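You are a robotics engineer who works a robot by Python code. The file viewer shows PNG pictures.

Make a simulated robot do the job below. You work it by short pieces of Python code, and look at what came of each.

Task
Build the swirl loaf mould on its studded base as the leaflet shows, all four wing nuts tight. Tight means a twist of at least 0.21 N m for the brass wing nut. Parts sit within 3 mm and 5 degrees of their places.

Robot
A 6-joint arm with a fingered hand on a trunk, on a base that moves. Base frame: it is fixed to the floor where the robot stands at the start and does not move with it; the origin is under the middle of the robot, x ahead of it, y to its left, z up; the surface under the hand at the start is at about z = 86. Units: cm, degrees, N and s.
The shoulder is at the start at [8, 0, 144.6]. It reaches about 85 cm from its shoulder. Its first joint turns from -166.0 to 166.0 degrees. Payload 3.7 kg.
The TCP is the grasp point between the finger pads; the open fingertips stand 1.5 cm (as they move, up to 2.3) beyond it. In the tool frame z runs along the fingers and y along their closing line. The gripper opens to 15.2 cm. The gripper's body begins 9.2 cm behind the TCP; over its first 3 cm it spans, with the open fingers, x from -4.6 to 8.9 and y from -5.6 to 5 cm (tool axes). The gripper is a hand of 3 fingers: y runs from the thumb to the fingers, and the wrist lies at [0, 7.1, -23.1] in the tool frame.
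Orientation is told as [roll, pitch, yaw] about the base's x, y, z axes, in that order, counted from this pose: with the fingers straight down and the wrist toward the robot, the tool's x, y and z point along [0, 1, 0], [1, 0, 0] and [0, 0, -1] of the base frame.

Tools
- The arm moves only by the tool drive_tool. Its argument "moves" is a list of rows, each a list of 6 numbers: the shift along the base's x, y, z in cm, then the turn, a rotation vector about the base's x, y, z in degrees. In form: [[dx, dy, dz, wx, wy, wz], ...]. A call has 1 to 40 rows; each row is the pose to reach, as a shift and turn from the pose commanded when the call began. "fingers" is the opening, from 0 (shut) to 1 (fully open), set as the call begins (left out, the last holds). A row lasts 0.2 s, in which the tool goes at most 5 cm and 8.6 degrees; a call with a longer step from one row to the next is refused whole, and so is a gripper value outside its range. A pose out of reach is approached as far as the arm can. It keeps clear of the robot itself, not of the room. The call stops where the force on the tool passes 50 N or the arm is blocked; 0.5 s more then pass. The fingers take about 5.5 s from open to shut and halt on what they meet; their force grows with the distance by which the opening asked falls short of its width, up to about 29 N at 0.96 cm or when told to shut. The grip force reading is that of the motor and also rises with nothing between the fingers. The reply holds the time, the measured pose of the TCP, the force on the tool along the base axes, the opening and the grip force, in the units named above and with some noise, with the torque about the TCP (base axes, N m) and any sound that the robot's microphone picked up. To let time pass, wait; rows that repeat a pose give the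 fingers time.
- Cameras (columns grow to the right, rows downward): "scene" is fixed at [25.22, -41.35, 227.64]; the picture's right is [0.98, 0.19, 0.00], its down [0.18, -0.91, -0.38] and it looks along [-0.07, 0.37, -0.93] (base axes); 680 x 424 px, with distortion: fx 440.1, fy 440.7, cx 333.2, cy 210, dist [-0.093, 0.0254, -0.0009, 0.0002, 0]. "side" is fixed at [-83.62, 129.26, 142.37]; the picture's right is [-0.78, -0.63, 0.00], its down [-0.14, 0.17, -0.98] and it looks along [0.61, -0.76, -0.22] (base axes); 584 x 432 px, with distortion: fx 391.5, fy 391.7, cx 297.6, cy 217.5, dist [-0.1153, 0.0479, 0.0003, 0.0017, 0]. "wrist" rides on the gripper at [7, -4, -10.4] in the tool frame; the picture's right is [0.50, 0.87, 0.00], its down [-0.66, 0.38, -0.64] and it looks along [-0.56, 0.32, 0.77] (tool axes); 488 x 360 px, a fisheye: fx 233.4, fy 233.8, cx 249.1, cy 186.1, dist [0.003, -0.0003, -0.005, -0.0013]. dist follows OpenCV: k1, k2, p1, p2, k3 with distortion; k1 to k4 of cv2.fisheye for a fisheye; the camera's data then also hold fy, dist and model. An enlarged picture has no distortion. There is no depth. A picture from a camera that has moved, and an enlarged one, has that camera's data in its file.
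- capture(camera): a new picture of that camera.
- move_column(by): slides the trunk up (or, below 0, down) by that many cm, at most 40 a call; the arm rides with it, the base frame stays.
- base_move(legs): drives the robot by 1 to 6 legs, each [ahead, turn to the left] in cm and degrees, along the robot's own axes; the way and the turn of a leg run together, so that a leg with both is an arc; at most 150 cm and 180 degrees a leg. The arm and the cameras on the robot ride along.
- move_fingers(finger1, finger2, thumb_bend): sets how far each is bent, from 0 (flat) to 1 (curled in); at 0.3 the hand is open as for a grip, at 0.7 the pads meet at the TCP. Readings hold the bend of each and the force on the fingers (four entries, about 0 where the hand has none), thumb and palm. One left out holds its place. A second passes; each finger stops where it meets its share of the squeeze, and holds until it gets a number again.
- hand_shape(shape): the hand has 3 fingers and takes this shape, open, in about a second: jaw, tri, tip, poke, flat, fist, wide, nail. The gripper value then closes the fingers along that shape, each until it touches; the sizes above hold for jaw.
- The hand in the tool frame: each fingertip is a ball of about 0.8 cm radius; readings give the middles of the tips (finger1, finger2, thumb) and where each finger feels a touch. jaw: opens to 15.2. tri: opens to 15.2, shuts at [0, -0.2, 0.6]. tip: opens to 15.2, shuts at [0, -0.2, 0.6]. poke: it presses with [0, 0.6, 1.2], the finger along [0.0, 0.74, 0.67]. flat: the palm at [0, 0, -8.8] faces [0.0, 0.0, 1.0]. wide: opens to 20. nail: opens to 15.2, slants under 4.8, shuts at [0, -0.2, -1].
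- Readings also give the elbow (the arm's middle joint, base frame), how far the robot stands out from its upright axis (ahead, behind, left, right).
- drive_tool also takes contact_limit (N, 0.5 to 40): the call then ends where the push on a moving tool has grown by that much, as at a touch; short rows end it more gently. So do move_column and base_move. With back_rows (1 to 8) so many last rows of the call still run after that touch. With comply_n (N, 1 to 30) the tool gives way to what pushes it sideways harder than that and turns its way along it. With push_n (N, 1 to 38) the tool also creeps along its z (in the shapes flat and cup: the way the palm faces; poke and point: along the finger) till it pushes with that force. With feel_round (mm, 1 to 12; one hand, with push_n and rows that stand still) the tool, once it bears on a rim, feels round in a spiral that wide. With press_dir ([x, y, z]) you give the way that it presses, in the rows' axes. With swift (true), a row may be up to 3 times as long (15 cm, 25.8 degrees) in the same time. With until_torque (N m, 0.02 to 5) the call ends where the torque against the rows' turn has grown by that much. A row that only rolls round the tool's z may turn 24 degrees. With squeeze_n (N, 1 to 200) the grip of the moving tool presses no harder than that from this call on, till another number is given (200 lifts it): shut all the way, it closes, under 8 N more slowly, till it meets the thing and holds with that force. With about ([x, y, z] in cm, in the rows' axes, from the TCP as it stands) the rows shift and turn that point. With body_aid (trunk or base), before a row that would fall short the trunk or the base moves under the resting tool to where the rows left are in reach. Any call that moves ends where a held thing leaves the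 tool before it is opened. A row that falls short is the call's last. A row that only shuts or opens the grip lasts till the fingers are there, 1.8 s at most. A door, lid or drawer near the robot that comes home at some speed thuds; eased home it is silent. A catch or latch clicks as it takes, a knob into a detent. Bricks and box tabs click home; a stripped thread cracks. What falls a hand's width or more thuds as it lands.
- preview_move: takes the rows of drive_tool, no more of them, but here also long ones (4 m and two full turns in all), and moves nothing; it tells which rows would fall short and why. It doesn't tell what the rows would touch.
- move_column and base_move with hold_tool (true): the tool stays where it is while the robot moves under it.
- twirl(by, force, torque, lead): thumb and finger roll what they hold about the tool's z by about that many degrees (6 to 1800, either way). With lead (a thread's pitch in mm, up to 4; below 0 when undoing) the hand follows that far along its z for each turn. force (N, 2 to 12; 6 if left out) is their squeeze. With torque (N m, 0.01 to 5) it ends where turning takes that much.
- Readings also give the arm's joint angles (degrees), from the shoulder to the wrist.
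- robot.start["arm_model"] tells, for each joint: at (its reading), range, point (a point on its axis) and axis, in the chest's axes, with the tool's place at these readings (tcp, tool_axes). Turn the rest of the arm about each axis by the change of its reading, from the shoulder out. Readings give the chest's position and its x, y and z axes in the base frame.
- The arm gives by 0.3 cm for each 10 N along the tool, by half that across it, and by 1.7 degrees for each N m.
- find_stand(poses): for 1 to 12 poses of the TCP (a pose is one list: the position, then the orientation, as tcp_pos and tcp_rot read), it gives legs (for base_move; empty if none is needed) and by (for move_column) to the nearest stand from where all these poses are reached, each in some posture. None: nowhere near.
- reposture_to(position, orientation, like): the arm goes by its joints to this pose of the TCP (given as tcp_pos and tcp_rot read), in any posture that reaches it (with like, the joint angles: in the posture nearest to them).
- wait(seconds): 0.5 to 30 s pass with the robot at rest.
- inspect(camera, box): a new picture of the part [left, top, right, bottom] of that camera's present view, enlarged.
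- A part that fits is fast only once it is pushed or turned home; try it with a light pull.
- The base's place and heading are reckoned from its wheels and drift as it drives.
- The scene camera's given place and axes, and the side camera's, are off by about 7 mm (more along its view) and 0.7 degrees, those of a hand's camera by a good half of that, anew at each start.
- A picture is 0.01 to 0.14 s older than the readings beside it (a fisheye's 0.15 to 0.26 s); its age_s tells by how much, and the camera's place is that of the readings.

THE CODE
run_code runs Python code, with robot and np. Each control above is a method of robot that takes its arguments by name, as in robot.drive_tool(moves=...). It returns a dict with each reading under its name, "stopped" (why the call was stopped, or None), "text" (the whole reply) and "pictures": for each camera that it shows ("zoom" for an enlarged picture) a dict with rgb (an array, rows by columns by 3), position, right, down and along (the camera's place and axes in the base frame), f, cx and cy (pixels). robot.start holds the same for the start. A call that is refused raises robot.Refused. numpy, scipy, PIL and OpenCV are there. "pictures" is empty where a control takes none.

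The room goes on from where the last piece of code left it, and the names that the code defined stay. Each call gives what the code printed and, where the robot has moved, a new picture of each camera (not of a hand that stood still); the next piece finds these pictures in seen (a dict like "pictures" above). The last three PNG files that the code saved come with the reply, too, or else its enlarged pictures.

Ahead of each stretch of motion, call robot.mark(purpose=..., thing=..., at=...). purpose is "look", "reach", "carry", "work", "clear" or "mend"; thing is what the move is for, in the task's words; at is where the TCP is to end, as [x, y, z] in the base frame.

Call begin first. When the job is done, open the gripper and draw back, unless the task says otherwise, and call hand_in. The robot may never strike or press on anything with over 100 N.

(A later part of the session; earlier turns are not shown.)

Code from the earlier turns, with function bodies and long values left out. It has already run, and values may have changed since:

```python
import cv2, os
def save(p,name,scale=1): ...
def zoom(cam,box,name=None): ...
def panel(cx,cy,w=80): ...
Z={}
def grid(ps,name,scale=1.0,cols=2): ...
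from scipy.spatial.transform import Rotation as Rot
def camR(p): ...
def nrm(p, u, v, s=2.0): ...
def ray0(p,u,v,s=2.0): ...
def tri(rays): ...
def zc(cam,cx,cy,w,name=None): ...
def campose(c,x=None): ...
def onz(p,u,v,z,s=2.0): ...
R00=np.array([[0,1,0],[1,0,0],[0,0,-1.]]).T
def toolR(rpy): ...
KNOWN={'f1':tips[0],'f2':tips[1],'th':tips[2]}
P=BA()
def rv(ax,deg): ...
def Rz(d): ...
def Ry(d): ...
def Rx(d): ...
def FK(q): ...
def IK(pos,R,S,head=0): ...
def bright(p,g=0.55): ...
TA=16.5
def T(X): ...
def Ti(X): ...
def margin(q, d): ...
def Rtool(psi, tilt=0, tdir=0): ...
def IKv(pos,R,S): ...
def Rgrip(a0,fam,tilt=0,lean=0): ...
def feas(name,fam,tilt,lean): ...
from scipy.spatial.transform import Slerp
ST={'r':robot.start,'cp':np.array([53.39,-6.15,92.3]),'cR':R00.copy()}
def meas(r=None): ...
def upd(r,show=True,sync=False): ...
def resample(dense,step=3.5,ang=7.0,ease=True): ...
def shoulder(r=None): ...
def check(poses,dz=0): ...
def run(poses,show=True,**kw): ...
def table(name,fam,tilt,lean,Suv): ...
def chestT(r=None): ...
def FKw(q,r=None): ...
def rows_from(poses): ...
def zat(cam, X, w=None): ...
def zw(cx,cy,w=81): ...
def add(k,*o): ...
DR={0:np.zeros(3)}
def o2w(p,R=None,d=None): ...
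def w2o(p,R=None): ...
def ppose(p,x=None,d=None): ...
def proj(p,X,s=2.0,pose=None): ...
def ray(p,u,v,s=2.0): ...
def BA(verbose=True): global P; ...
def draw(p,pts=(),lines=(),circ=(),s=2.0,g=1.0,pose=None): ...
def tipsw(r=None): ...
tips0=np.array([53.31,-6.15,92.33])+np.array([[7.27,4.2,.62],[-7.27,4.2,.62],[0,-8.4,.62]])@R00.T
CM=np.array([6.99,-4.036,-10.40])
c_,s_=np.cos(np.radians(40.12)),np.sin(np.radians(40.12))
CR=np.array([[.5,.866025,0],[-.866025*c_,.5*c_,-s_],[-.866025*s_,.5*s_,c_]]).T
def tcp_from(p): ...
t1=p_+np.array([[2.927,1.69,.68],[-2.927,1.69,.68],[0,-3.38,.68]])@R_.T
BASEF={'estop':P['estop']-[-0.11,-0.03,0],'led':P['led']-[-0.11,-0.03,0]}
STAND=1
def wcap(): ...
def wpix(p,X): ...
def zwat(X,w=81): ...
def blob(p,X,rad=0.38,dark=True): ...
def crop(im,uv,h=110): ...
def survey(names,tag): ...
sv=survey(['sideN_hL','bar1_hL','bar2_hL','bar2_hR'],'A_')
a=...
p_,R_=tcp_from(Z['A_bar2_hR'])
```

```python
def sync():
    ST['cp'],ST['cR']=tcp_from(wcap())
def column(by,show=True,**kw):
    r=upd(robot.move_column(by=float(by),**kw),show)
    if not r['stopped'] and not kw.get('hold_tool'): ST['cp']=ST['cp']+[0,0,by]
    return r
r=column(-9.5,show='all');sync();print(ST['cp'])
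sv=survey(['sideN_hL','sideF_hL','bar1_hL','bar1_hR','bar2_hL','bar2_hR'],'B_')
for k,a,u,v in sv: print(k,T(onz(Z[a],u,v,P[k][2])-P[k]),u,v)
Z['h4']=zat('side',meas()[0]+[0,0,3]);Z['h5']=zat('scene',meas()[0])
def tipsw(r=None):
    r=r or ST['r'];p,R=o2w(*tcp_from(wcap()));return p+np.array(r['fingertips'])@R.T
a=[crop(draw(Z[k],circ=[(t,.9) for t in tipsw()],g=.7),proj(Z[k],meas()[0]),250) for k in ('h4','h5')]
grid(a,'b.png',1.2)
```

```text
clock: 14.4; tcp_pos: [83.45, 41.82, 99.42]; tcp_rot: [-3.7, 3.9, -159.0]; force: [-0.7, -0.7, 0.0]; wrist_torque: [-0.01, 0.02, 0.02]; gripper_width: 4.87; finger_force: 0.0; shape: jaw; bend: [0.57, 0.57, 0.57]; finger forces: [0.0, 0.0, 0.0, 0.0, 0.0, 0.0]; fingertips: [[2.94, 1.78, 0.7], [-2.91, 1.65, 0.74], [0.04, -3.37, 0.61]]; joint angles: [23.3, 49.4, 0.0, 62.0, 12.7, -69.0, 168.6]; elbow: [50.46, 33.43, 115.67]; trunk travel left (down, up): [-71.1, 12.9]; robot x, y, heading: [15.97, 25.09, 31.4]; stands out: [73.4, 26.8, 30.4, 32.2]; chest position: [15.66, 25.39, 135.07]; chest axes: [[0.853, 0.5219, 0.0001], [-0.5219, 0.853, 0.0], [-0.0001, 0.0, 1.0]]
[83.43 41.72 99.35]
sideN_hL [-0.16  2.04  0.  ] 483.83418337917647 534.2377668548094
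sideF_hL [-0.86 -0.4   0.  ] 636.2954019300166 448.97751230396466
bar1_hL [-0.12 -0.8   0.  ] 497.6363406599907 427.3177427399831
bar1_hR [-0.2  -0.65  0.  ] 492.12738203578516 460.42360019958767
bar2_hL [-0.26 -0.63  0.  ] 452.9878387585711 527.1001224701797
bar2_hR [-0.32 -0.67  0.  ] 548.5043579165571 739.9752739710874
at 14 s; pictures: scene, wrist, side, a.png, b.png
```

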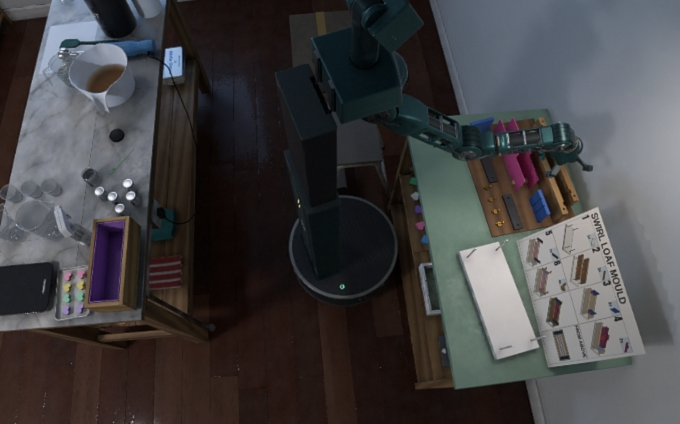

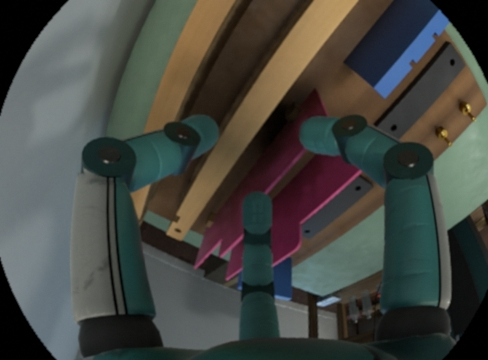

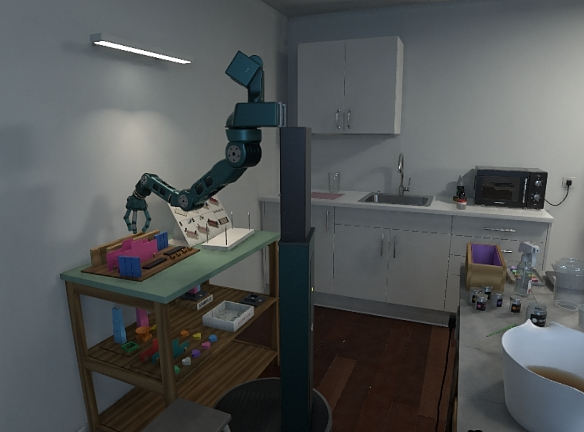

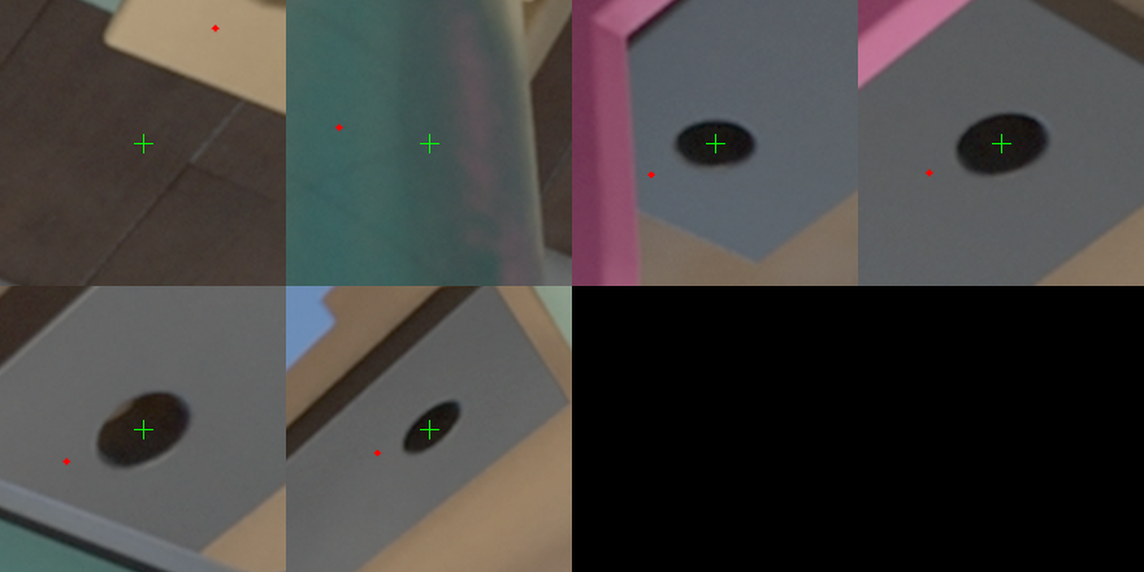

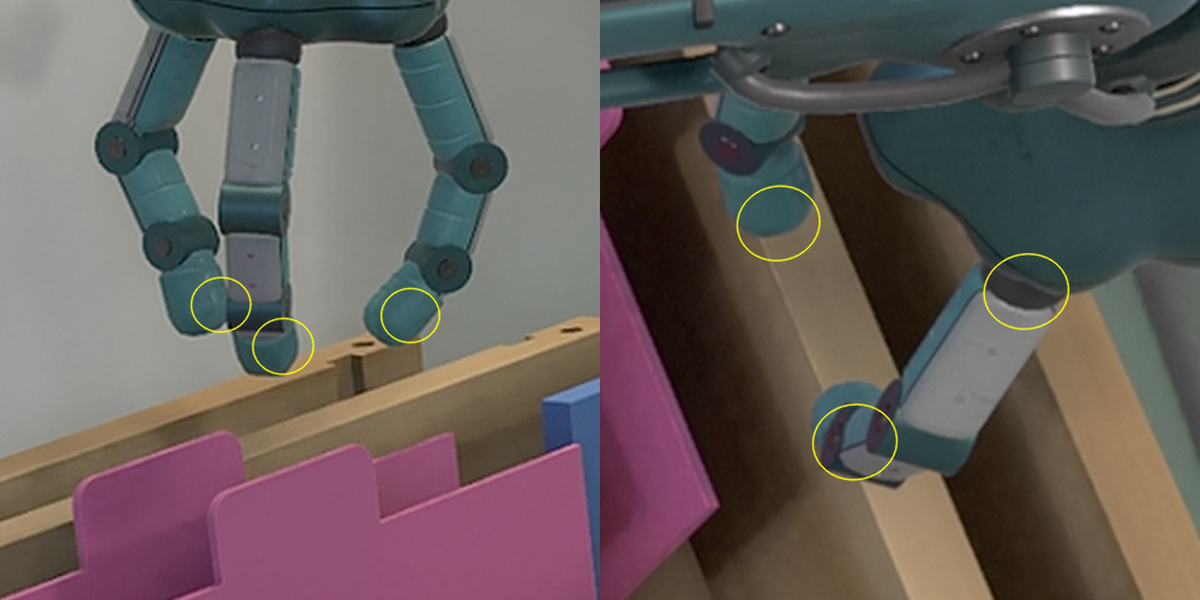

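```python
for o in sv[2:]: add(*o)
BA(False)
sv=survey(['sideN_hL'],'B_')
for k,a,u,v in sv: print(k,T(onz(Z[a],u,v,P[k][2])-P[k]),u,v)
zt=P['sideN_hL'][2];zb=P['bar1_hL'][2]
def pts(k,z,*uv): return np.array([T(onz(Z[k],u,v,z)) for u,v in uv])
print('sideN R end',pts('t2',zt,(1068,531),(1133,520),(1095,426),(1080,428),(1064,388),(1078,386)),T(P['sideN_hR']))
print('sideN L end',pts('t1',zt,(896,238),(955,230),(988,311),(975,313),(990,348),(1003,346)),T(P['sideN_hL']))
print('sideF R end',pts('t2',zt,(1201,376),(1265,366),(1162,283),(1177,280),(1160,241),(1144,243)),T(P['sideF_hR']))
print('end2',pts('t2',zt,(763,249),(799,242),(915,526),(877,533),(798,341),(811,338),(816,350),(832,427),(845,424),(850,436)))
print('bar2',pts('t2',zb,(343,312),(447,295),(595,686),(485,705)))
print('tabN',[T(tri([ray(Z['t1'],*a),ray(Z['s1'],*b)])[0]) for a,b in (((660,376),(529,380)),((739,578),(622,343)),((703,350),(541,325)),((768,515),(608,302)))])
for k in ('stFL_top','stNL_top','stFR_top','stNR_top','stNR_bot','sideF_hL','trayNL','bar1_hL','nut1'): print(k,T(P[k]))
S,h=shoulder();print('S',T(o2w(S)),h-TA)
save(draw(zw(230,150,220),circ=[(t,.8) for t in tipsw()],g=.7),'b.png')
```

```text
{'scene': array([-0.62, -0.35, -0.4 ,  0.52, -0.02,  0.3 ]), 'side': array([ 0.19, -0.17,  0.45,  0.36, -0.28, -0.04]), 'wrist': array([-0.67,  0.45,  1.21, -0.  ,  0.8 , -0.23])} {0: array([0., 0., 0.]), 1: array([0.23, 0.71, 0.35])}
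stFR_top [ 74.42 -38.29  98.58] [('b2', 0.6), ('s2', 1.6), ('w1', 3.8), ('h2', 0.6)]
stFR_bot [ 74.42 -38.28  88.45] [('b2', 0.3), ('s2', 0.7), ('w1', 1.2), ('w0', 2.5)]
stNR_bot [ 64.1  -39.71  88.45] [('b2', 0.7), ('s2', 0.7), ('w1', 3.4), ('w0', 1.8)]
baseFL [71.72 -5.22 88.44] [('b1', 0.9), ('s2', 2.7)]
baseFR [ 76.67 -40.65  88.44] [('b2', 0.4), ('s2', 2.3)]
bar1_hL [74.74 29.15 87.7 ] [('t1', 2.5), ('s1', 1.7), ('w2', 1.3), ('B_bar1_hL', 1.6)]
end2_a [87.2   9.72 94.73] [('t2', 0.4), ('s1', 2.8)]
f2 [ 51.48 -29.25  91.66] [('h1', 0.8), ('s2', 2.3), ('w0e', 0.2)]
tabNL [48.9  47.83 85.89] [('o3', 2.3), ('s1', 0.7)]
stoolA [44.05 51.25 47.9 ] [('o3', 1.5), ('o2', 3.6)]
sideN_hL [-0.01 -0.15  0.  ] 542.9822962867552 442.4169716436688
sideN R end [[93.39  0.1  94.73]
 [95.35  0.25 94.73]
 [95.16  3.23 94.73]
 [94.71  3.21 94.73]
 [94.64  4.49 94.73]
 [95.06  4.51 94.73]] [94.25  1.92 94.73]
sideN L end [[90.87 34.08 94.73]
 [92.78 34.18 94.73]
 [92.98 31.19 94.73]
 [92.56 31.16 94.73]
 [92.67 29.88 94.73]
 [93.09 29.91 94.73]] [91.92 32.39 94.73]
sideF R end [[ 98.71   4.47  94.73]
 [100.66   4.6   94.73]
 [ 98.51   7.49  94.73]
 [ 98.98   7.54  94.73]
 [ 98.87   8.82  94.73]
 [ 98.38   8.8   94.73]] [99.59  6.35 94.72]
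end2 [[87.19  9.71 94.73]
 [88.3   9.83 94.73]
 [89.07  0.68 94.73]
 [87.92  0.58 94.73]
 [87.37  6.71 94.73]
 [87.78  6.77 94.73]
 [87.81  6.38 94.73]
 [87.58  3.94 94.73]
 [87.98  4.   94.73]
 [88.02  3.61 94.73]]
bar2 [[77.7  11.85 87.7 ]
 [81.03 12.1  87.7 ]
 [82.14 -0.93 87.7 ]
 [78.72 -1.2  87.7 ]]
tabN [array([82.35, 29.97, 94.61]), array([82.91, 22.74, 94.64]), array([82.25, 29.01, 97.47]), array([82.97, 23.44, 97.19])]
stFL_top [70.16 -8.04 98.57]
stNL_top [59.89 -9.49 98.58]
stFR_top [ 74.42 -38.29  98.58]
stNR_top [ 64.11 -39.71  98.58]
stNR_bot [ 64.1  -39.71  88.45]
sideF_hL [97.06 36.79 94.73]
trayNL [67.28 40.91 86.62]
bar1_hL [74.74 29.15 87.7 ]
nut1 [72.73 15.42 87.6 ]
S [ 30.18  22.33 135.07] 14.899999999999999
at 14 s; pictures: a.png, b.png
```

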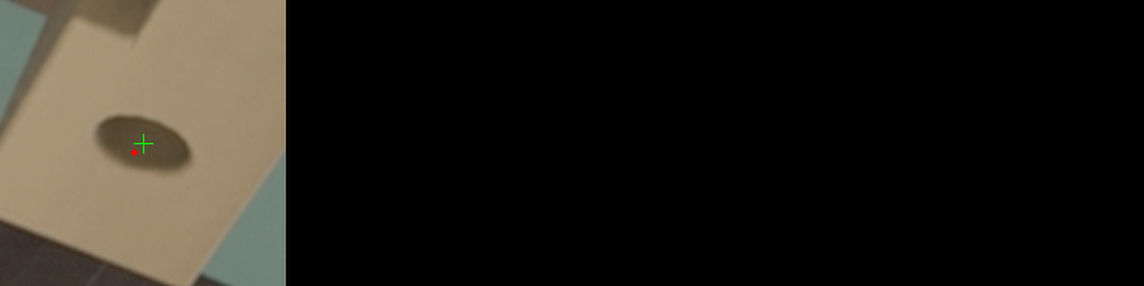

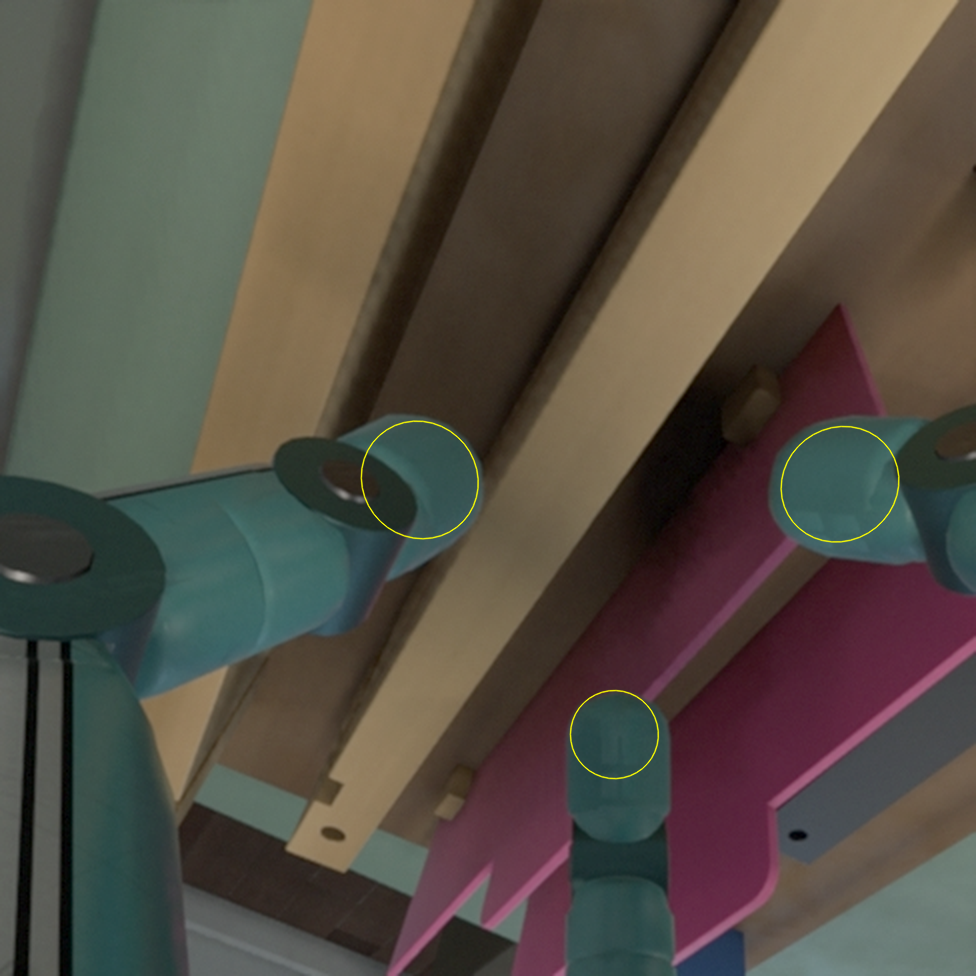

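```python
add(*sv[0])
def line(p1,R1,p0=None,R0=None,n=20):
    p0=ST['cp'] if p0 is None else p0;R0=ST['cR'] if R0 is None else R0
    sl=Slerp([0,1],Rot.from_matrix([R0,R1]))
    return [(p0+(np.asarray(p1)-p0)*t,sl(t).as_matrix()) for t in np.linspace(0,1,n)]
def smooth(way,rad=3.0):
    # waypoints (odometry frame) from the present pose, corners rounded
    way=[(ST['cp'],ST['cR'])]+[(np.asarray(p,float),R) for p,R in way]
    mix=lambda a,b,t:(a[0]+(b[0]-a[0])*t,(Rot.from_rotvec(t*Rot.from_matrix(b[1]@a[1].T).as_rotvec())).as_matrix()@a[1])
    out=[way[0]];cur=way[0]
    for i in range(1,len(way)-1):
        la=np.linalg.norm(way[i][0]-way[i-1][0])+1e-9;lb=np.linalg.norm(way[i+1][0]-way[i][0])+1e-9
        rr=rad[i-1] if np.ndim(rad) else rad
        a=mix(way[i],way[i-1],min(rr/la,0.5));b=mix(way[i],way[i+1],min(rr/lb,0.5))
        out+=[mix(cur,a,t) for t in np.linspace(0,1,12)[1:]]
        out+=[mix(mix(a,way[i],t),mix(way[i],b,t),t) for t in np.linspace(0,1,12)[1:]];cur=b
    out+=[mix(cur,way[-1],t) for t in np.linspace(0,1,12)[1:]]
    return out
def gpose(c,R,t,z=0.66,extra=0.0):
    r_=(t+1.6)/1.5
    return w2o(np.asarray(c)-R@np.array([0,-r_/4-extra,z]),R)
def ang(a,b): d=np.asarray(a)-b;return np.degrees(np.arctan2(d[1],d[0]))
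UP=np.array([0,0,1.])
cN=(P['sideN_hL']+P['sideN_hR'])/2;aN=ang(P['sideN_hL'],P['sideN_hR'])-90
Rg=Rgrip(aN,180,6,4)
g=gpose(cN-1.5*UP,Rg,1.93,extra=0.05);print(aN-TA,g[0],ST['cp'])
poses=resample(smooth([(g[0]+3*UP,g[1]),g],1),1.2,3)
check(poses)
robot.mark(purpose='reach',thing='near side board',at=g[0].tolist())
r=run(poses,fingers=0.29)
save(draw(zw(230,150,220),circ=[(t,.8) for t in tipsw()],g=.7),'a.png')
print([ (Rz(-aN)@(t-cN)) for t in tipsw()])
save(draw(zat('scene',meas()[0]),circ=[(t,.8) for t in tipsw()],g=.7),'b.png',.7)
```

```text
4.366228445970947 [83.71 41.81 93.81] [83.43 41.72 99.35]
n=7 dmax=56.8 j6min=-67.8 j7 166.0..168.4 j4 55..62 elbow zmin=114
clock: 16.0; tcp_pos: [83.6, 41.82, 93.76]; tcp_rot: [-4.0, 5.7, -159.3]; force: [-0.1, -0.1, 0.2]; wrist_torque: [-0.01, 0.02, 0.02]; gripper_width: 4.57; finger_force: 0.2; bend: [0.59, 0.59, 0.58]; finger forces: [0.1, 0.0, 0.1, 0.0, 0.0, 0.0]; fingertips: [[2.6, 1.47, 0.69], [-2.58, 1.49, 0.6], [-0.01, -2.98, 0.68]]; joint angles: [23.5, 46.2, 0.0, 55.4, 14.3, -57.8, 165.8]; joints allow a turn about the tool's z of: [0.0, -50.0]
err to goal [-0.11  0.01 -0.05] [-0.11  0.28  0.18]
[array([-2.16, -2.76, -1.94]), array([-2.25,  2.41, -1.5 ]), array([ 2.24, -0.13, -1.29])]
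at 16 s; pictures: scene, wrist, side, a.png, b.png
```

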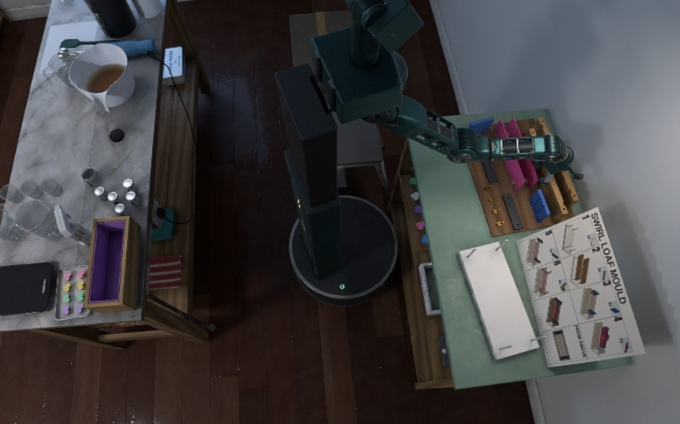

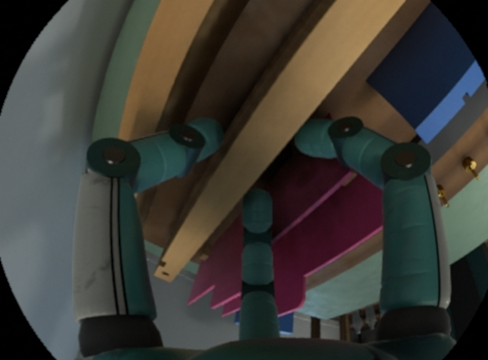

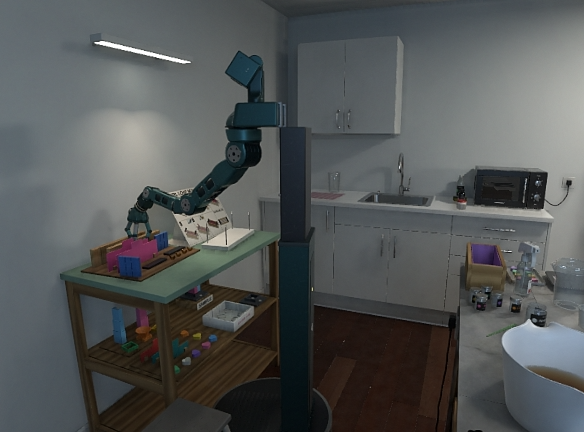

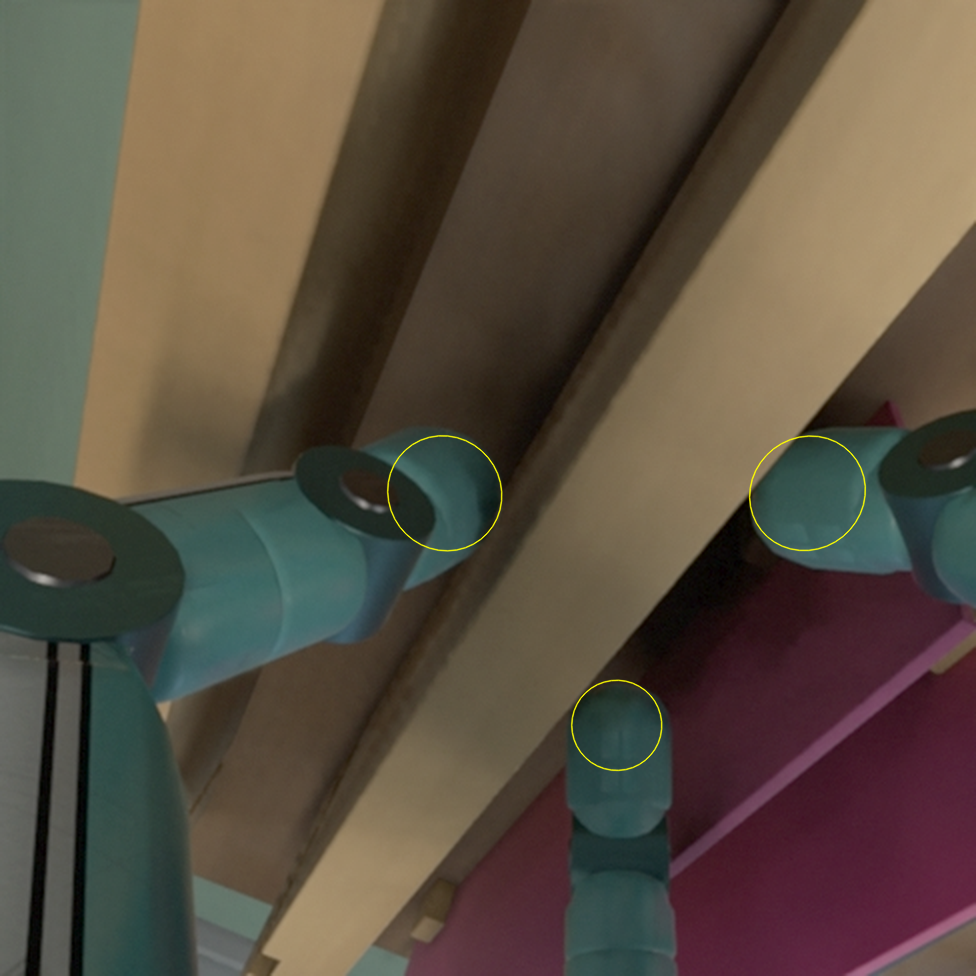

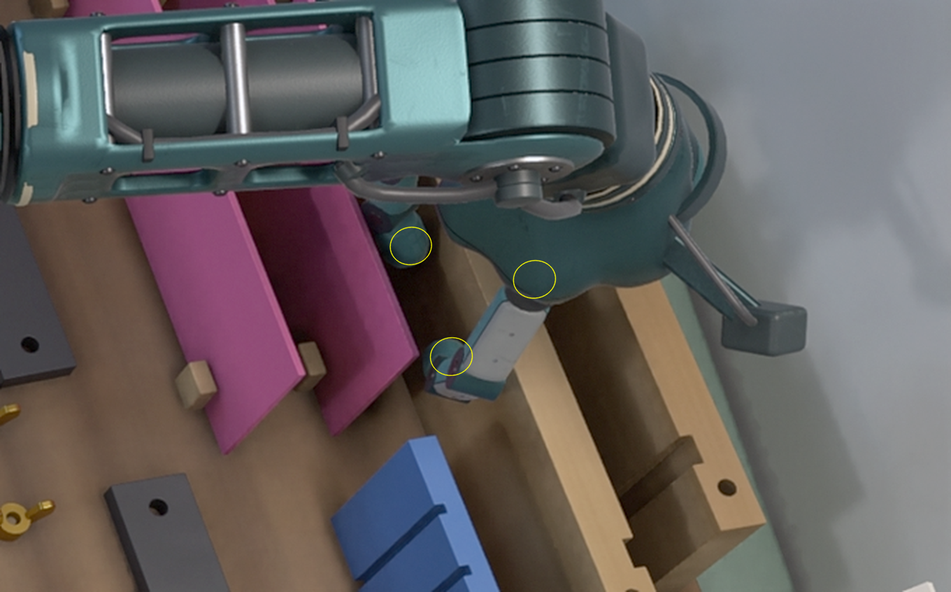

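```python
def hold(n=1): return [(ST['cp'].copy(),ST['cR'].copy())]*n
r=run(hold(1),fingers=0.0)
# part models: frame x = thickness, y = length, z up, origin at the middle of the top face
def boxedges(hx,hy,z0,z1=0):
    E=[]
    for sx in (-1,1):
        for z,sz in ((z0,-1),(z1,1)): E.append(((sx*hx,-hy,z),(sx*hx,hy,z),(sx,0,0),(0,0,sz)))
        for sy in (-1,1): E.append(((sx*hx,sy*hy,z0),(sx*hx,sy*hy,z1),(sx,0,0),(0,sy,0)))
    for sy in (-1,1):
        for z,sz in ((z0,-1),(z1,1)): E.append(((-hx,sy*hy,z),(hx,sy*hy,z),(0,sy,0),(0,0,sz)))
    return np.array(E,float)
MOD={'side':[0.965,17.03,-8.1],'end':[0.56,4.585,-8.1],'div':[0.13,13.1,-7.9],'bar':[1.7,6.55,-1.08]}
def visedges(p,dims,c,R,pose=None):
    o=(pose or ppose(p))[0];ol=R.T@(o-c);out=[]
    for i,(a,b,n1,n2) in enumerate(boxedges(*dims)):
        v=ol-(a+b)/2
        if v@n1>0 or v@n2>0: out.append((i,c+R@a,c+R@b))
    return out
def overlay(p,kind,c,R,g=.65,**kw):
    return draw(p,lines=[(a,b) for i,a,b in visedges(p,MOD[kind],c,R)],g=g,**kw)
pz=[zat('scene',cN,130),zat('side',cN-3*UP,100)]
save(overlay(pz[0],'side',cN,Rz(aN)),'a.png');save(overlay(pz[1],'side',cN,Rz(aN)),'b.png')
```

```text
clock: 19.1; tcp_pos: [83.79, 41.91, 93.71]; tcp_rot: [-4.0, 5.6, -159.3]; force: [-1.0, 0.8, -0.2]; mean force: [-0.29, -0.28, -0.04]; wrist_torque: [0.0, 0.02, -0.03]; gripper_width: 2.24; finger_force: 28.6; bend: [0.71, 0.72, 0.6]; finger forces: [0.0, 27.7, 0.0, 0.0, 32.6, 0.1]; fingertips: [[0.47, 0.34, 0.57], [-0.48, 0.27, 0.19], [-0.02, -2.79, 0.64]]; touch: [-, [-0.28, -0.04, 0.68], [0.08, -2.22, 0.56]]; joint angles: [23.4, 46.5, 0.0, 55.0, 14.2, -57.7, 165.9]; joints allow a turn about the tool's z of: [0.0, -50.0]
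err to goal [ 0.08  0.1  -0.1 ] [-0.14  0.37  0.18]
at 19 s; pictures: scene, wrist, side, a.png, b.png
```

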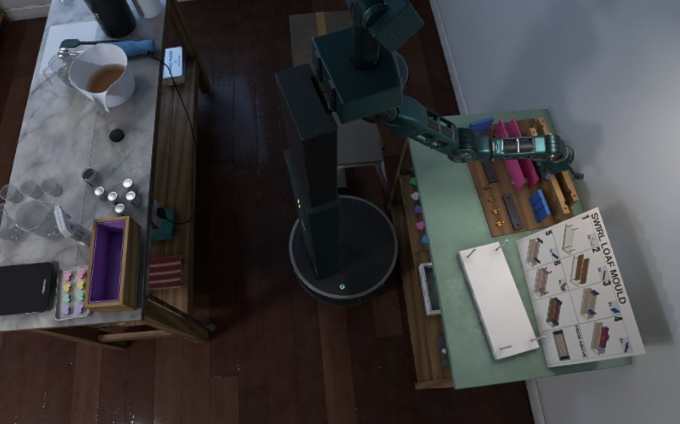

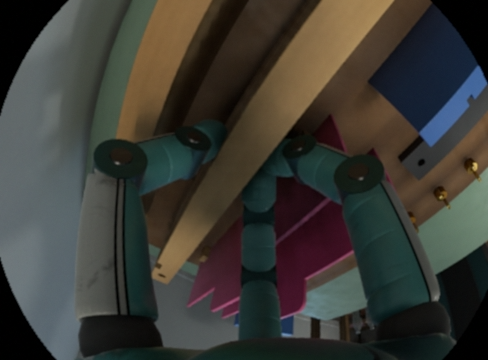

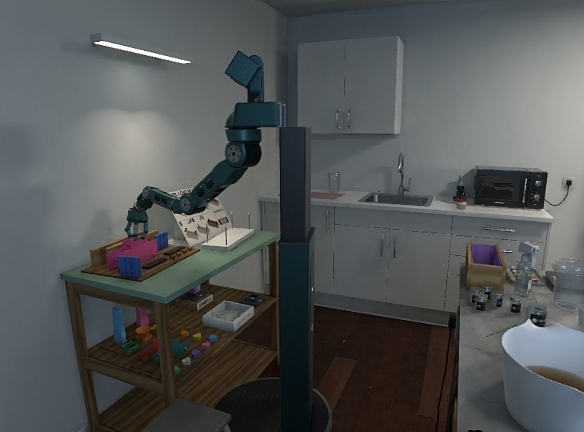

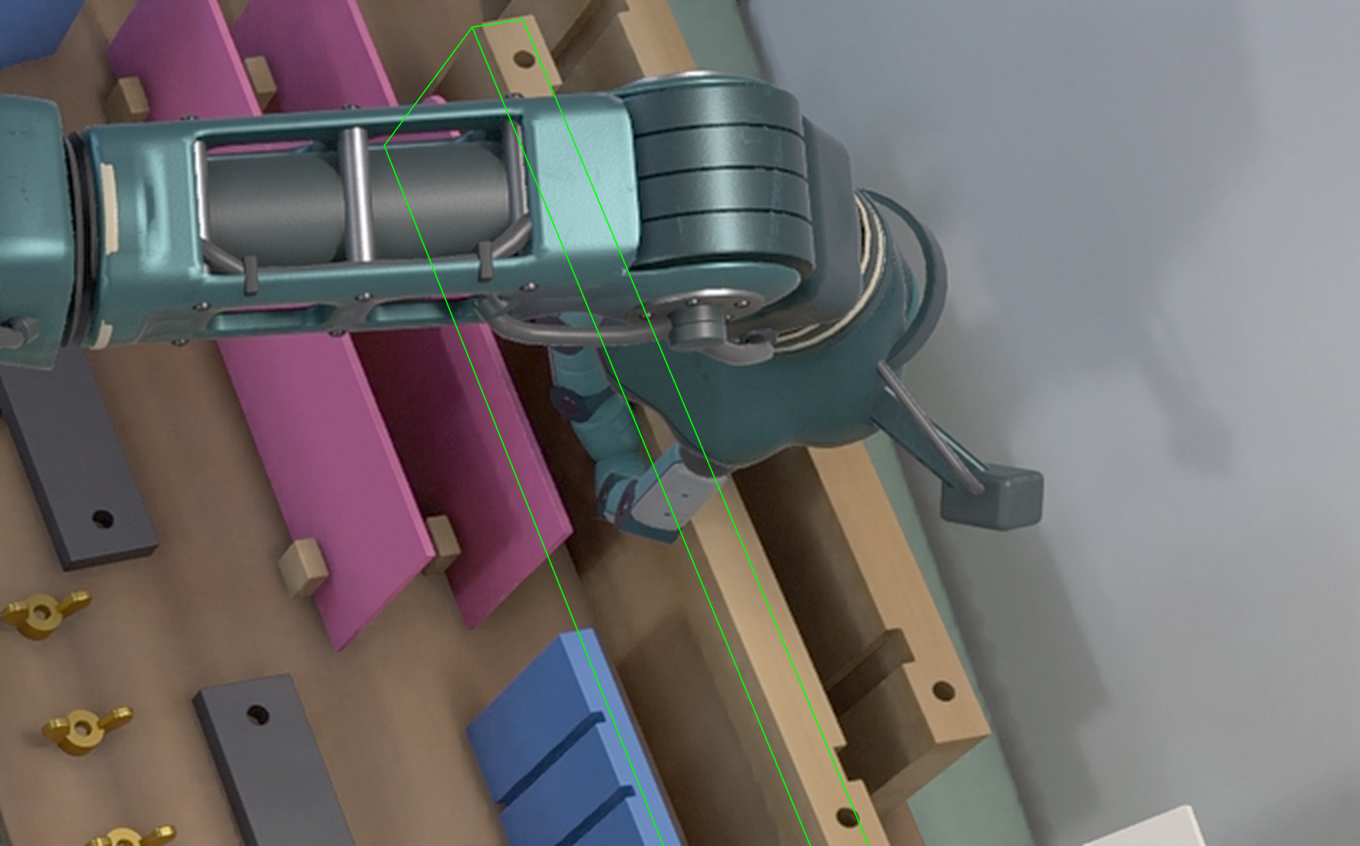

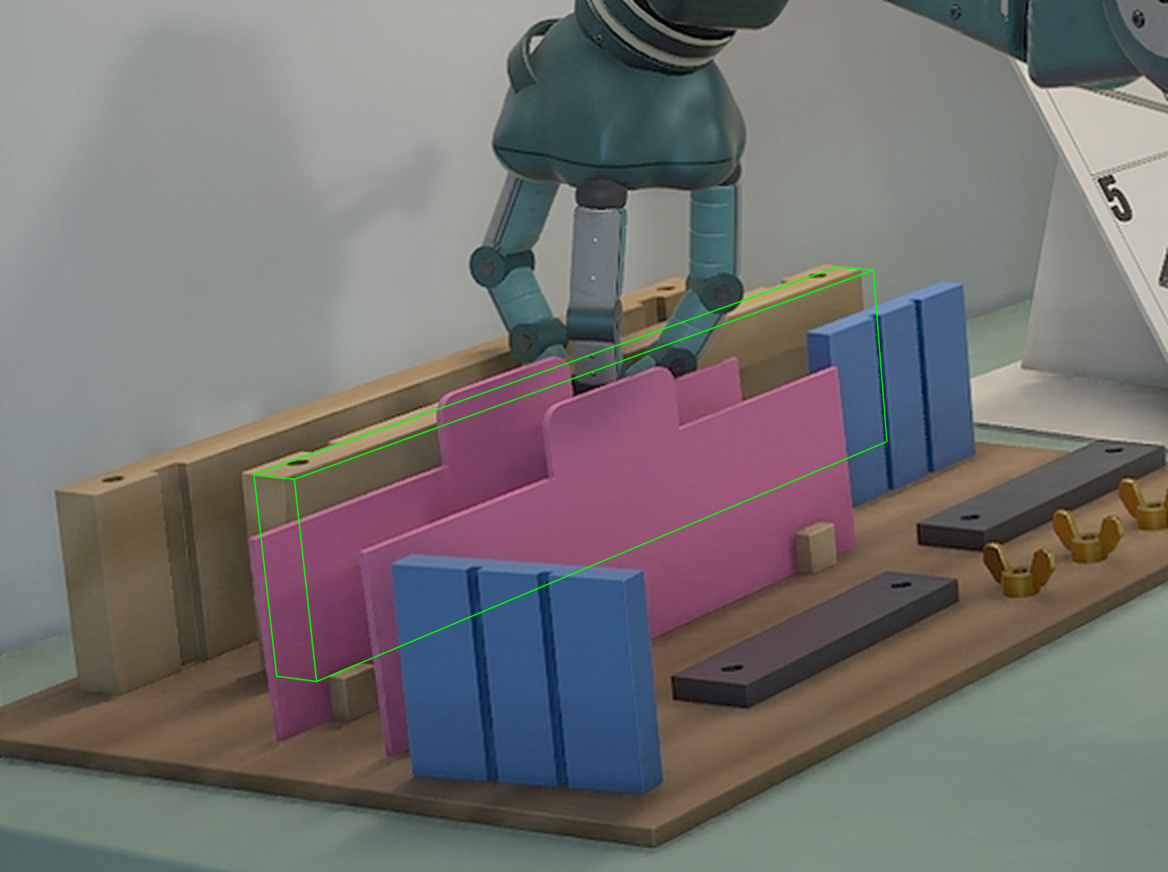

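```python
def bend(r_): return 0.3+(8.4-r_)/19.0
def fing(show=True,**kw):
    return upd(robot.move_fingers(**{k:float(v) for k,v in kw.items()}),show)
robot.mark(purpose='mend',thing='near side board',at=ST['cp'].tolist())
r=fing(finger1=bend(3.0),finger2=bend(3.0),thumb_bend=0.8)
pz=[zat('scene',cN,150),zat('side',cN-3*UP,100)]
grid([overlay(pz[0],'side',cN,Rz(aN)),overlay(pz[1],'side',cN,Rz(aN))],'a.png',.6)
```

```text
clock: 20.3; tcp_pos: [83.77, 41.86, 93.95]; tcp_rot: [-3.9, 6.2, -159.3]; force: [0.2, -0.4, 3.3]; mean force: [1.0, 0.25, 1.77]; wrist_torque: [-0.01, -0.11, 0.09]; gripper_width: 3.41; finger_force: 2.8; bend: [0.54, 0.53, 0.7]; finger forces: [0.4, 2.2, 0.1, 0.0, 3.8, 0.0]; fingertips: [[3.6, 1.99, 0.63], [-3.53, 1.95, 0.37], [-0.07, -1.38, 1.04]]; touch: [[3.52, 1.31, 0.5], [-3.6, 1.4, 0.27], [-0.03, -0.85, 1.25]]; joint angles: [23.4, 46.3, 0.0, 55.7, 14.3, -57.8, 165.8]
at 20 s; pictures: scene, wrist, side, a.png
```

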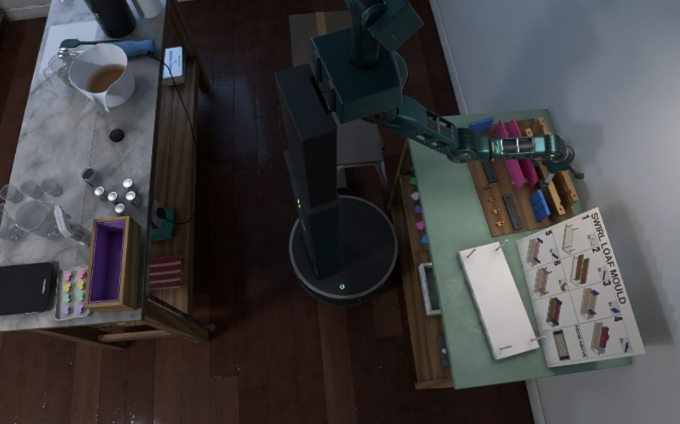

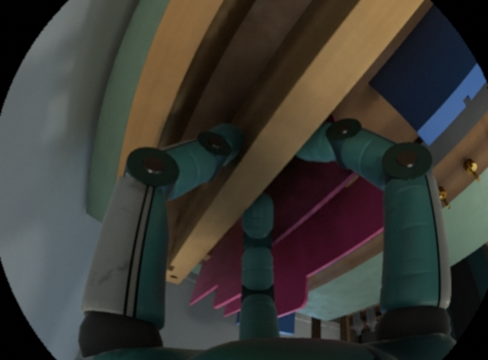

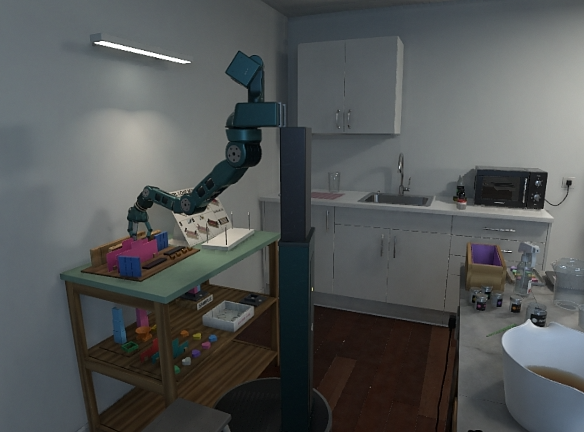

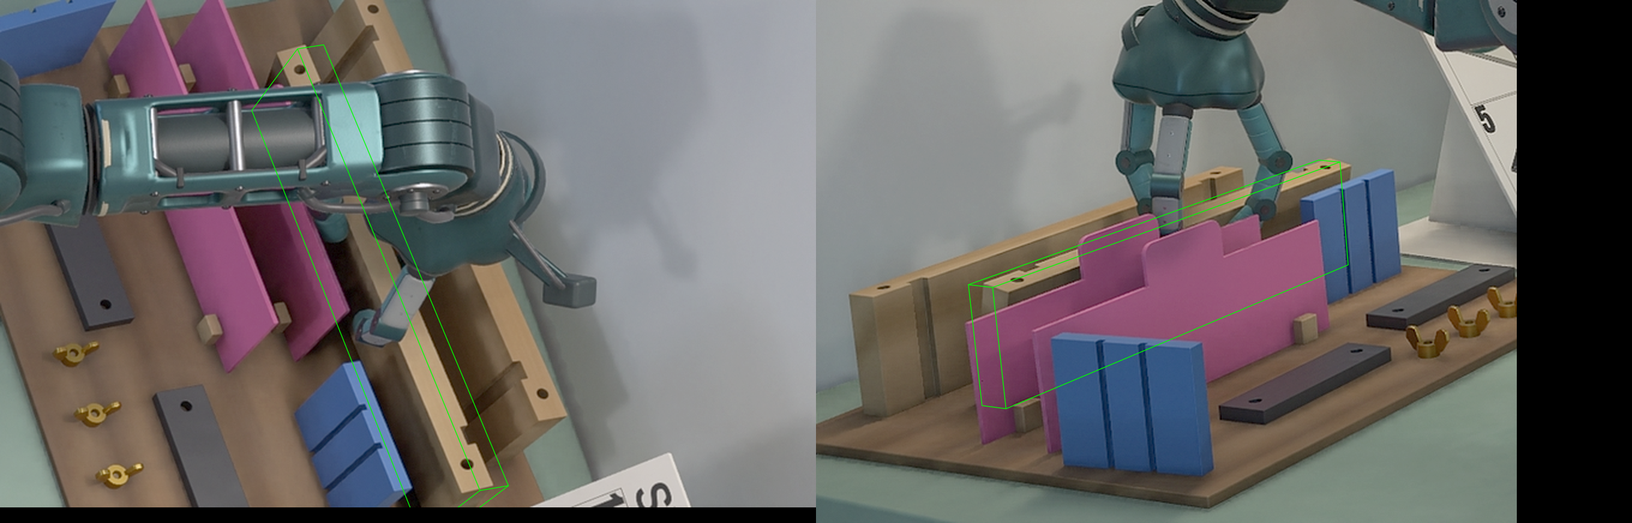

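```python
r=upd(robot.wait(seconds=0.8))
```

```text
clock: 21.1; tcp_pos: [83.9, 41.88, 94.1]; tcp_rot: [-4.1, 6.3, -159.7]; force: [3.6, 0.0, 4.1]; mean force: [2.06, -0.17, 3.06]; wrist_torque: [0.15, -0.13, -0.14]; gripper_width: 2.67; finger_force: 11.4; bend: [0.58, 0.55, 0.7]; finger forces: [9.1, 1.0, 0.0, 0.0, 13.2, 0.0]; fingertips: [[2.73, 1.53, 0.7], [-3.16, 1.83, 0.49], [-0.07, -1.55, 1.42]]; touch: [[2.76, 1.06, 0.7], [-3.29, 1.13, 0.47], [-0.04, -1.06, 1.45]]; joint angles: [23.5, 46.3, 0.0, 55.9, 14.3, -57.7, 166.1]
at 21 s; pictures: scene, wrist, side
```

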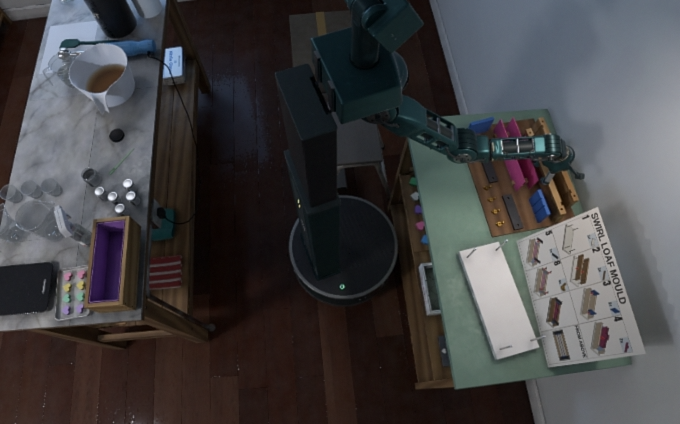

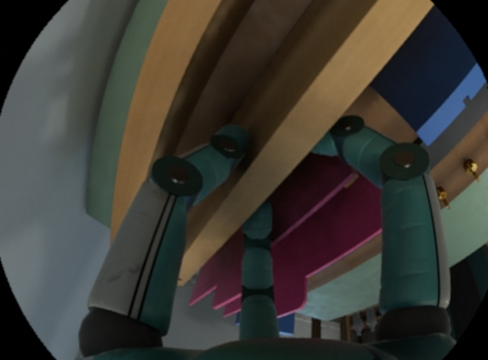

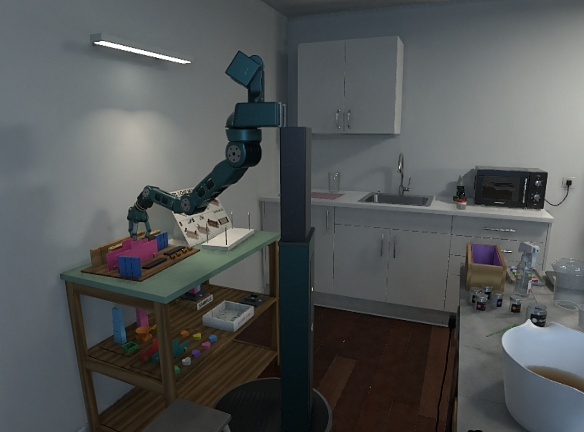

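```python
pz=[zat('scene',cN+[2,-3,0],150),zat('side',cN,100),zw(230,170,260)]
save(overlay(pz[0],'side',cN,Rz(aN)),'a.png');save(overlay(pz[1],'side',cN,Rz(aN)),'b.png');save(overlay(pz[2],'side',cN,Rz(aN)),'c.png')
print(robot.preview_move(moves=[[0,0,0,0,0,0]])['text'])
```

```text
every row is in reach
fingertips at the last pose, as now bent (base frame): [[83.2, 38.8, 92.7], [80.9, 44.2, 93.3], [85.2, 42.5, 92.5]]
at 21 s; pictures: scene, wrist, side, a.png, b.png, c.png
```

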